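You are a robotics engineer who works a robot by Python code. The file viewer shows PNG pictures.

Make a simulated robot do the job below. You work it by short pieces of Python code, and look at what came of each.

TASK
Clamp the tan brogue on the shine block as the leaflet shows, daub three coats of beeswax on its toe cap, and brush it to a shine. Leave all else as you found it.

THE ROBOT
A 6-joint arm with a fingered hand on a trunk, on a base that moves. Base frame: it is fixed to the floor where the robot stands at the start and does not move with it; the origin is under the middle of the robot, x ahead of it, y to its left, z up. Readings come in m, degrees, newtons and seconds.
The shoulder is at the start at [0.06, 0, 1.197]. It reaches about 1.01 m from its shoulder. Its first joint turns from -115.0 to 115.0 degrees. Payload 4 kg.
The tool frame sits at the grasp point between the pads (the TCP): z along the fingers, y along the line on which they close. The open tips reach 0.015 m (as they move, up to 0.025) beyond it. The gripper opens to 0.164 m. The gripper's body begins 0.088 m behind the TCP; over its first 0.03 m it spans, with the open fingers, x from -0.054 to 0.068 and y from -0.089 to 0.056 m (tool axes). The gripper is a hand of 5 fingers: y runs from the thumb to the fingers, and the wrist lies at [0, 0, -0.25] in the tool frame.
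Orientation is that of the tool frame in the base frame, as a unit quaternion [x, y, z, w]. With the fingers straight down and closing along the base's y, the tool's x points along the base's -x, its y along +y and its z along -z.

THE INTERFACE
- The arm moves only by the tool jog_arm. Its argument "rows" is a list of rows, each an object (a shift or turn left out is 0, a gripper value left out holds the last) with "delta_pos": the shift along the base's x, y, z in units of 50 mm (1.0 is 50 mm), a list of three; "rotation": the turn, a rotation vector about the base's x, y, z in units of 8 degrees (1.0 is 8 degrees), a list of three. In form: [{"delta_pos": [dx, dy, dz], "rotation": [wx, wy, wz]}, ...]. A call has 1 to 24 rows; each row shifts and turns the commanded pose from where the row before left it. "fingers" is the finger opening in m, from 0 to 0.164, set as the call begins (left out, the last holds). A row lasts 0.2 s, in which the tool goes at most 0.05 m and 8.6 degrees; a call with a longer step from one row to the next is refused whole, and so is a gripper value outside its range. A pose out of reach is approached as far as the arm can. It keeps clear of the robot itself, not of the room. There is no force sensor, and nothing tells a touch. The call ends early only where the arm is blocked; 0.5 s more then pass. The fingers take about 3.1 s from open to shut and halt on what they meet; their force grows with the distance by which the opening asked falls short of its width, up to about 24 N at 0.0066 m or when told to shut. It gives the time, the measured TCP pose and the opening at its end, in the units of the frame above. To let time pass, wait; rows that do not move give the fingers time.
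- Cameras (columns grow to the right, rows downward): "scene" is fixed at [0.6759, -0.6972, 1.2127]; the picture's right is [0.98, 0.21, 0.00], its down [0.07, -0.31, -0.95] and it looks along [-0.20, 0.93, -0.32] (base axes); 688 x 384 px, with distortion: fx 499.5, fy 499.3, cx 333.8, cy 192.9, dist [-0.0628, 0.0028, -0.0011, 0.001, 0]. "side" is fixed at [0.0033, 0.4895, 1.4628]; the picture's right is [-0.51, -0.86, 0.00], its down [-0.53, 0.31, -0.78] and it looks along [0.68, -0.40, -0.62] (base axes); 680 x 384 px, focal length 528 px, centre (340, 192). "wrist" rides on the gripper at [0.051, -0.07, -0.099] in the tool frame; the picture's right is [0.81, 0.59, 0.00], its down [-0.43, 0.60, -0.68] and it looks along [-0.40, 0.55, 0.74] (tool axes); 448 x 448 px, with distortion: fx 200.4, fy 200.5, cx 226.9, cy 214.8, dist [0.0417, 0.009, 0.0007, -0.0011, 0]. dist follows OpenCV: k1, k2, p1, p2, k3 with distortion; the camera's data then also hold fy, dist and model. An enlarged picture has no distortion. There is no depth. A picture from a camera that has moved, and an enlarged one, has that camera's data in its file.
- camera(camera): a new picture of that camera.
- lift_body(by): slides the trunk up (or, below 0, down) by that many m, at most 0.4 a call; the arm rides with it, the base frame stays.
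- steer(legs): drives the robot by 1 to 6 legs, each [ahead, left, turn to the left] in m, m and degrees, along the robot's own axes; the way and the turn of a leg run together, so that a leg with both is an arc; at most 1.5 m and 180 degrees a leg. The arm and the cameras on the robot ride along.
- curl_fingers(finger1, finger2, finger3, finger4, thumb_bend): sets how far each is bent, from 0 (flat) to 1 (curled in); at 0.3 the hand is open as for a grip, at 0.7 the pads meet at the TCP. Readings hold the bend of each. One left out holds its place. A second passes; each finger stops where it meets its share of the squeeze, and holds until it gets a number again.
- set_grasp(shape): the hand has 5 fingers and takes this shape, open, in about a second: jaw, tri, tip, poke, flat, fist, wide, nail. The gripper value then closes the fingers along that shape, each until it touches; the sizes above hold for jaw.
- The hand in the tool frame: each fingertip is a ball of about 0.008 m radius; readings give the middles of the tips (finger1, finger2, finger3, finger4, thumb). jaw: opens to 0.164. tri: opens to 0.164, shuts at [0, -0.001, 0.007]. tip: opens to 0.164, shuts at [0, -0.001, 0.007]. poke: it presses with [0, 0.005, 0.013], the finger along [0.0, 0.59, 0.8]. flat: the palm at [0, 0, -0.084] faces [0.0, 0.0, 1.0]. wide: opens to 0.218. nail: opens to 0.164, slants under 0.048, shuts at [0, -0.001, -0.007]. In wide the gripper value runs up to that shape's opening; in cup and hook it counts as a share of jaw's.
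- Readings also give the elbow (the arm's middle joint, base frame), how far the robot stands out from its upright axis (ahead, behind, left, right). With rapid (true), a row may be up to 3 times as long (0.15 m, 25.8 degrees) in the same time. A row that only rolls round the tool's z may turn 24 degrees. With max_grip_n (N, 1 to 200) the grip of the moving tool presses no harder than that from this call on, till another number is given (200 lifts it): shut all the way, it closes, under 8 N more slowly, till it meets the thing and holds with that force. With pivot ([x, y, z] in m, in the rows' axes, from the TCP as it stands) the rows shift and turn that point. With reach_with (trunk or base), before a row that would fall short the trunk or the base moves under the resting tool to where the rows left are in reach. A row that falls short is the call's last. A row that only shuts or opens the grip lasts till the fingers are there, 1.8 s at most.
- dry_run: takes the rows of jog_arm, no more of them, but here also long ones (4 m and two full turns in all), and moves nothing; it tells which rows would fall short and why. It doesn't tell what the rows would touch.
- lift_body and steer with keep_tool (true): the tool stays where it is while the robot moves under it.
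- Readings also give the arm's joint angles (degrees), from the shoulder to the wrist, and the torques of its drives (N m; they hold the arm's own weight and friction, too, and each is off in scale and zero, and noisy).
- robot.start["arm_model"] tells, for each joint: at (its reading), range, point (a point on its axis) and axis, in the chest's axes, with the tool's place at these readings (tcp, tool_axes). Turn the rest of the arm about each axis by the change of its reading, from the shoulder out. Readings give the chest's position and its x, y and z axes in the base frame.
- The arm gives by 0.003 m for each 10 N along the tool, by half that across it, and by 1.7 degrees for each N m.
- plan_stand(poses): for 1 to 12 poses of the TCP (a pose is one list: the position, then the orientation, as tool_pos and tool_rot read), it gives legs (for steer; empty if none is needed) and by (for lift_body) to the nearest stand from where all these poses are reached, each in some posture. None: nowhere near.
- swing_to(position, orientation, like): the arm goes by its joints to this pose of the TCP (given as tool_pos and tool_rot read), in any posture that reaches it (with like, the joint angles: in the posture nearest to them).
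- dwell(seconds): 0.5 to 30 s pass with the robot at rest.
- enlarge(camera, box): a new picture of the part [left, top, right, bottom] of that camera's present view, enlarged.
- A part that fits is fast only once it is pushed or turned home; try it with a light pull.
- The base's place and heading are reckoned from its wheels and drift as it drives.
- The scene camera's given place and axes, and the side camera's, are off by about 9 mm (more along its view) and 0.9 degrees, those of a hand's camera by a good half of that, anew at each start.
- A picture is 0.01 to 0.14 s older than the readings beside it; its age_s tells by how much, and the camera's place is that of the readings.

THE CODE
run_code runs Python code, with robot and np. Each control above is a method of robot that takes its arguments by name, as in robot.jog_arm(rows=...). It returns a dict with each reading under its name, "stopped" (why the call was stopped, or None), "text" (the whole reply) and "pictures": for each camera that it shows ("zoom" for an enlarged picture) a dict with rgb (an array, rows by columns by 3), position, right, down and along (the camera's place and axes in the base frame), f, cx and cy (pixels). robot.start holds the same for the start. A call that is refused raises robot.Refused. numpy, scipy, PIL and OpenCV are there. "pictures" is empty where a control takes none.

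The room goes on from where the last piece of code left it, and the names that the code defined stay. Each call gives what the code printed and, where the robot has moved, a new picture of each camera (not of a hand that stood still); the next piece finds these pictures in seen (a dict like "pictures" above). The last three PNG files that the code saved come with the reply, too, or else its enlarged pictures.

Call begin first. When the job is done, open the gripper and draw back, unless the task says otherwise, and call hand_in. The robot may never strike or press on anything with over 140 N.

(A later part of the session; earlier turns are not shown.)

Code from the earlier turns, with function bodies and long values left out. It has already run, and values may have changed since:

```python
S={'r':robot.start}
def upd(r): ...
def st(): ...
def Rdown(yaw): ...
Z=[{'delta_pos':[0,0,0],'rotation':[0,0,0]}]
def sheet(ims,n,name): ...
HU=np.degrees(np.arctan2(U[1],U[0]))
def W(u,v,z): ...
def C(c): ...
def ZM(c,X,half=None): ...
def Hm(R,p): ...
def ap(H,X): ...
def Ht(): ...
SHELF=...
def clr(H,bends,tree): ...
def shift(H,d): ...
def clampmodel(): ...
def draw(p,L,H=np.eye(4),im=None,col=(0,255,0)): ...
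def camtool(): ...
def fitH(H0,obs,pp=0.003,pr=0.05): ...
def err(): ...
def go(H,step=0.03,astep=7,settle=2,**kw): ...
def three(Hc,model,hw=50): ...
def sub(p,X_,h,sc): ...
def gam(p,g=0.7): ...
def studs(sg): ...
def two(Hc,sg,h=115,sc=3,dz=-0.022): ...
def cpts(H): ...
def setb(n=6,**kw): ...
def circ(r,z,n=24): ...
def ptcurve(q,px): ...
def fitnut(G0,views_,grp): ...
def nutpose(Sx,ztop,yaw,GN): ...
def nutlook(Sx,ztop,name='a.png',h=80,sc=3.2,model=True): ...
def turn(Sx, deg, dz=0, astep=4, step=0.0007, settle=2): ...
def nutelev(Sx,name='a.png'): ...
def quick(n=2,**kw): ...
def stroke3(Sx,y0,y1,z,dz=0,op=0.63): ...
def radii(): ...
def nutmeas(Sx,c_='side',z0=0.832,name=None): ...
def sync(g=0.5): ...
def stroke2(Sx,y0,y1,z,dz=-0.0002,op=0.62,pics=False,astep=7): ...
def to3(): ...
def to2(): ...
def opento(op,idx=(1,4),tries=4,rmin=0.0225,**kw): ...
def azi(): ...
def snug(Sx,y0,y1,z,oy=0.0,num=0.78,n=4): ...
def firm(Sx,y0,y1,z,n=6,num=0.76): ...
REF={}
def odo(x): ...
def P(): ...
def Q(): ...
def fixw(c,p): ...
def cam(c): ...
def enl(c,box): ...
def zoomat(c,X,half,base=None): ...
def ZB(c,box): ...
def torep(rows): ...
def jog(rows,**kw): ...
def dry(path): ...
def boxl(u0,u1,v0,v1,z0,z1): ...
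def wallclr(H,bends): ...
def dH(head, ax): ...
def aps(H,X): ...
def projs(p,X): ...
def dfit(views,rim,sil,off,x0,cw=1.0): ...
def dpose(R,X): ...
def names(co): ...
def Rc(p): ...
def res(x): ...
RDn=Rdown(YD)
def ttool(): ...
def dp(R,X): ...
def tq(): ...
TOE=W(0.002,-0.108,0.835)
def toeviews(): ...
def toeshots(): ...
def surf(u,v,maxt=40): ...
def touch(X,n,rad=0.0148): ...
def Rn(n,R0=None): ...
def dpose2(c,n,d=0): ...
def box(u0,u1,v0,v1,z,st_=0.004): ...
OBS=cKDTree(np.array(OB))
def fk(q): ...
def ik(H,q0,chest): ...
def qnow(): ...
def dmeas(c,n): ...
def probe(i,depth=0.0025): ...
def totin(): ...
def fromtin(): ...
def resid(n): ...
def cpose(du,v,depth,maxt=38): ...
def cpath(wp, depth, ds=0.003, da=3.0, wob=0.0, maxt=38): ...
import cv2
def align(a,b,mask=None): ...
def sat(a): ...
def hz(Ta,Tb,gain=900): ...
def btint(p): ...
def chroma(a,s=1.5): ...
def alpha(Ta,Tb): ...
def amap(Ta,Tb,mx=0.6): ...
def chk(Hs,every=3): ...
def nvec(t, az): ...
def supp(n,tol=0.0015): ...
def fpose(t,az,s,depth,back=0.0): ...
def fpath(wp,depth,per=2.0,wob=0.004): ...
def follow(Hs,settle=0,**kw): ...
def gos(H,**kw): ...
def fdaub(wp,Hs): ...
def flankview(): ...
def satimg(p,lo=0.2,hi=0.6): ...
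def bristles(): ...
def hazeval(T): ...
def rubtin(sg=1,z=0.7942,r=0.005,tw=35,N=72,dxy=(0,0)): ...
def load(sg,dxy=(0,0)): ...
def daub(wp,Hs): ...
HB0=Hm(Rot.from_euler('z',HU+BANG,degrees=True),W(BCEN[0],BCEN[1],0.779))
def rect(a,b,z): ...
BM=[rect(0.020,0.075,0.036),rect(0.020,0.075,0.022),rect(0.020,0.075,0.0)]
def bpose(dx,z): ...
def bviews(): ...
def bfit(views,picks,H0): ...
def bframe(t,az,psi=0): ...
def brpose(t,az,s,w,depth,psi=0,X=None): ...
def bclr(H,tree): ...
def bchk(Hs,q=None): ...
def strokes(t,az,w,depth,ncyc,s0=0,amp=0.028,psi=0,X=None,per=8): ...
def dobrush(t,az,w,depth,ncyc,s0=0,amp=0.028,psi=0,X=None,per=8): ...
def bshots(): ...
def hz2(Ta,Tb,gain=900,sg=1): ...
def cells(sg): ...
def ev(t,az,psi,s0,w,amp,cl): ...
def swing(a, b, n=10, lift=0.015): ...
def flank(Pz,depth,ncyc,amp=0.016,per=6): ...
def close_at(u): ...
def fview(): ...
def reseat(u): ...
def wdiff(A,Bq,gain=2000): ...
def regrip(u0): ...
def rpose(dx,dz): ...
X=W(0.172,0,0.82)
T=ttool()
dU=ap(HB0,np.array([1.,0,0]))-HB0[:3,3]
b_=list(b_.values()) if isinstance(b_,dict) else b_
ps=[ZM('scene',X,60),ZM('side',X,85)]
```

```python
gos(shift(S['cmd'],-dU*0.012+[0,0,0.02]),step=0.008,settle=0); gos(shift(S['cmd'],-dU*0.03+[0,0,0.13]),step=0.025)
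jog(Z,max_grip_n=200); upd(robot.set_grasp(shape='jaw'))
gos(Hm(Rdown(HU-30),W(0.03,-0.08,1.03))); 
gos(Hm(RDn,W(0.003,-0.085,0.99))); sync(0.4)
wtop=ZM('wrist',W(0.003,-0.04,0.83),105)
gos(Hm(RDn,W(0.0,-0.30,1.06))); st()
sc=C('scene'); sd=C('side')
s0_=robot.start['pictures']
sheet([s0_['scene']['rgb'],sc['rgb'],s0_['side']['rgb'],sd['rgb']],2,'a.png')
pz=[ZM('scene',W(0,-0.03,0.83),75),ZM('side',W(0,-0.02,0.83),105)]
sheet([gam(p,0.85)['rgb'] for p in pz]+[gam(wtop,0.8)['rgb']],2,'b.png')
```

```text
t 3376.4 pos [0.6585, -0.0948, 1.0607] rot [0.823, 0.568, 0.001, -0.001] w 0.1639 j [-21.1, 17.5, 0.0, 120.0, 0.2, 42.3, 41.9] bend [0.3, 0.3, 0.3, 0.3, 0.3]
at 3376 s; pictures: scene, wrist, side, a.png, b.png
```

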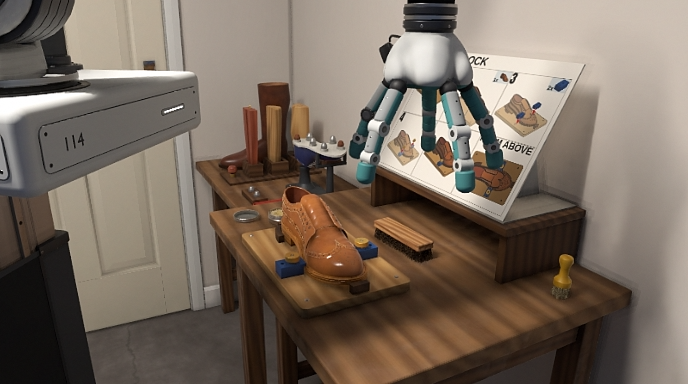

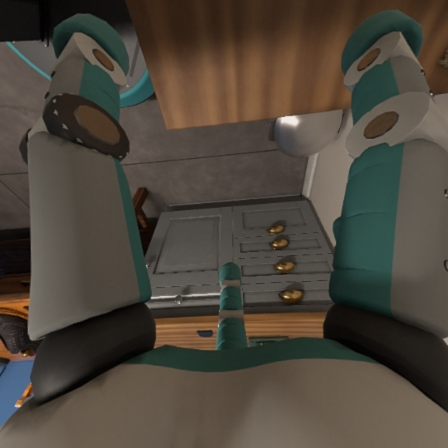

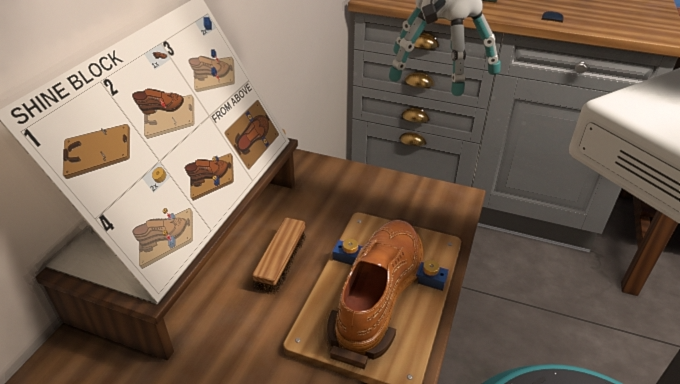

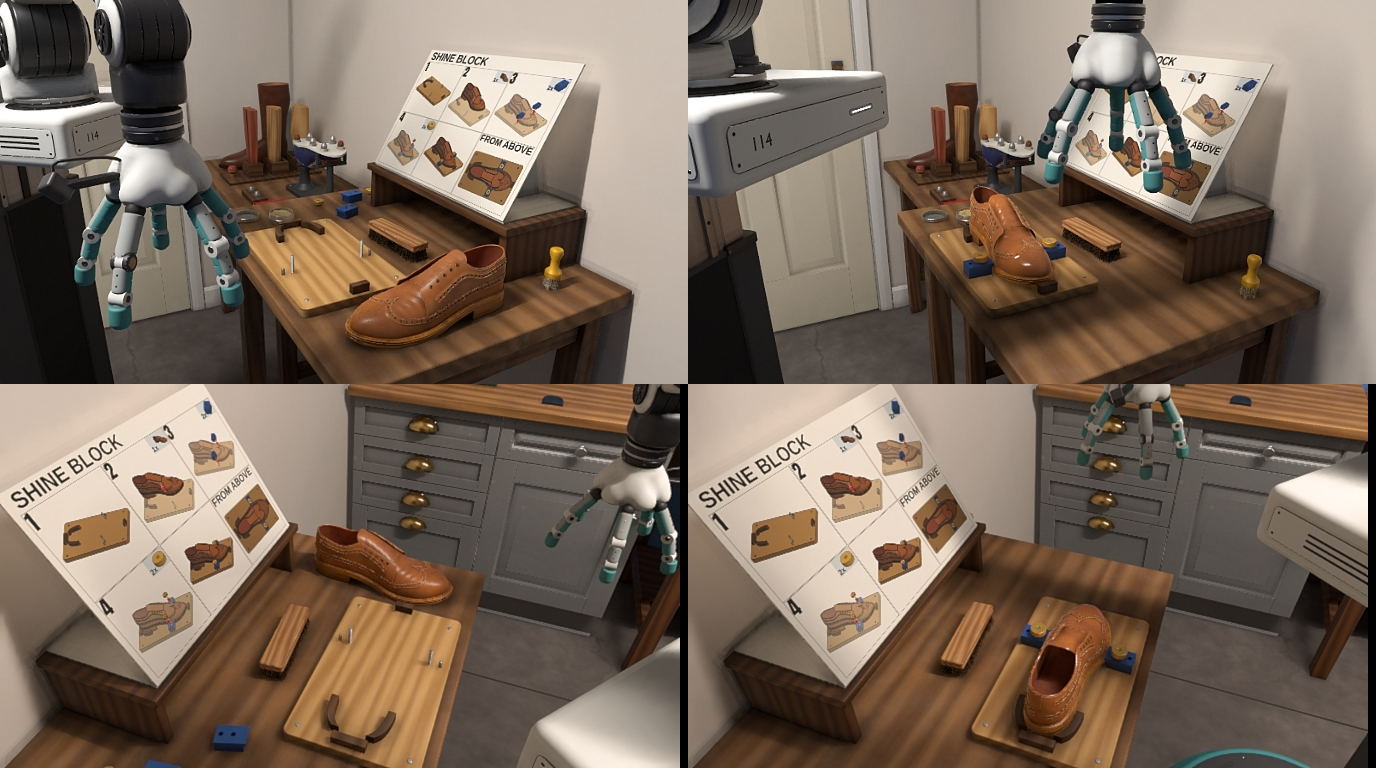

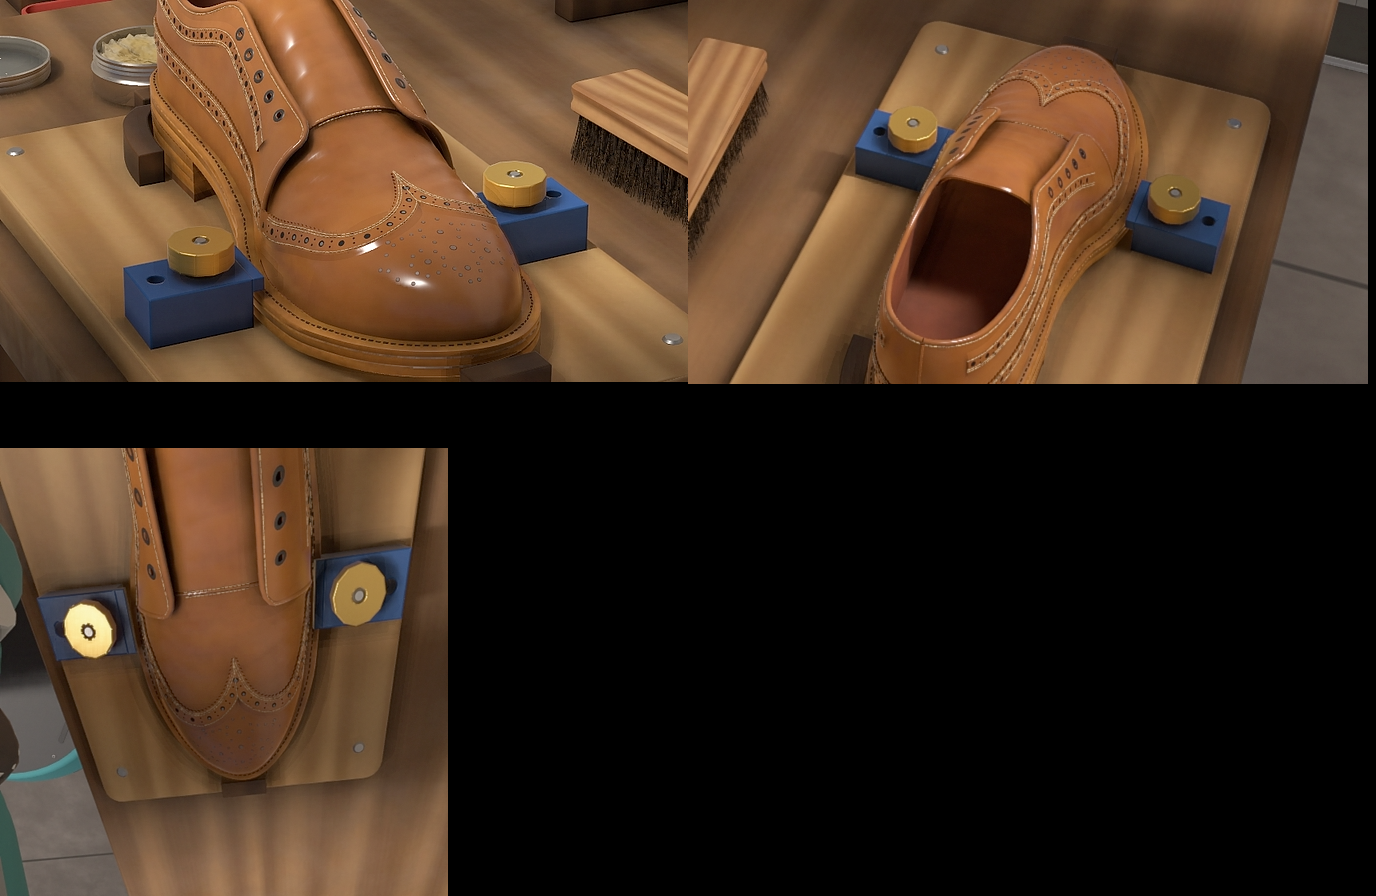

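```python
pe=ZM('scene',TOE,45)
sheet([cv2.resize(p['rgb'][10:210,380:600],None,fx=2.5,fy=2.5,interpolation=cv2.INTER_CUBIC) for p in [REF['T0'][0],pe]],2,'a.png')
```

```text
at 3376 s; pictures: a.png
```

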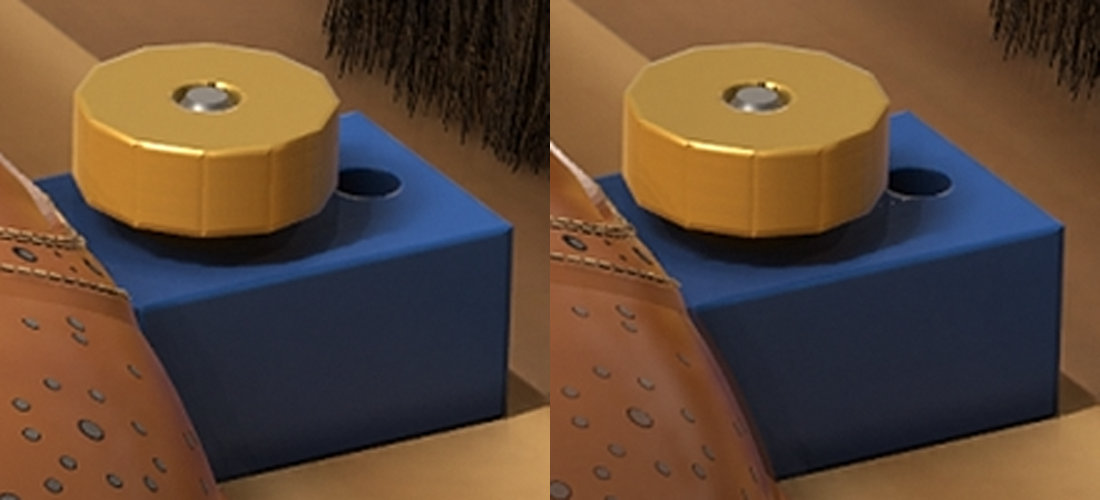

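Request:
hand_in()

```text
Handed in.
```

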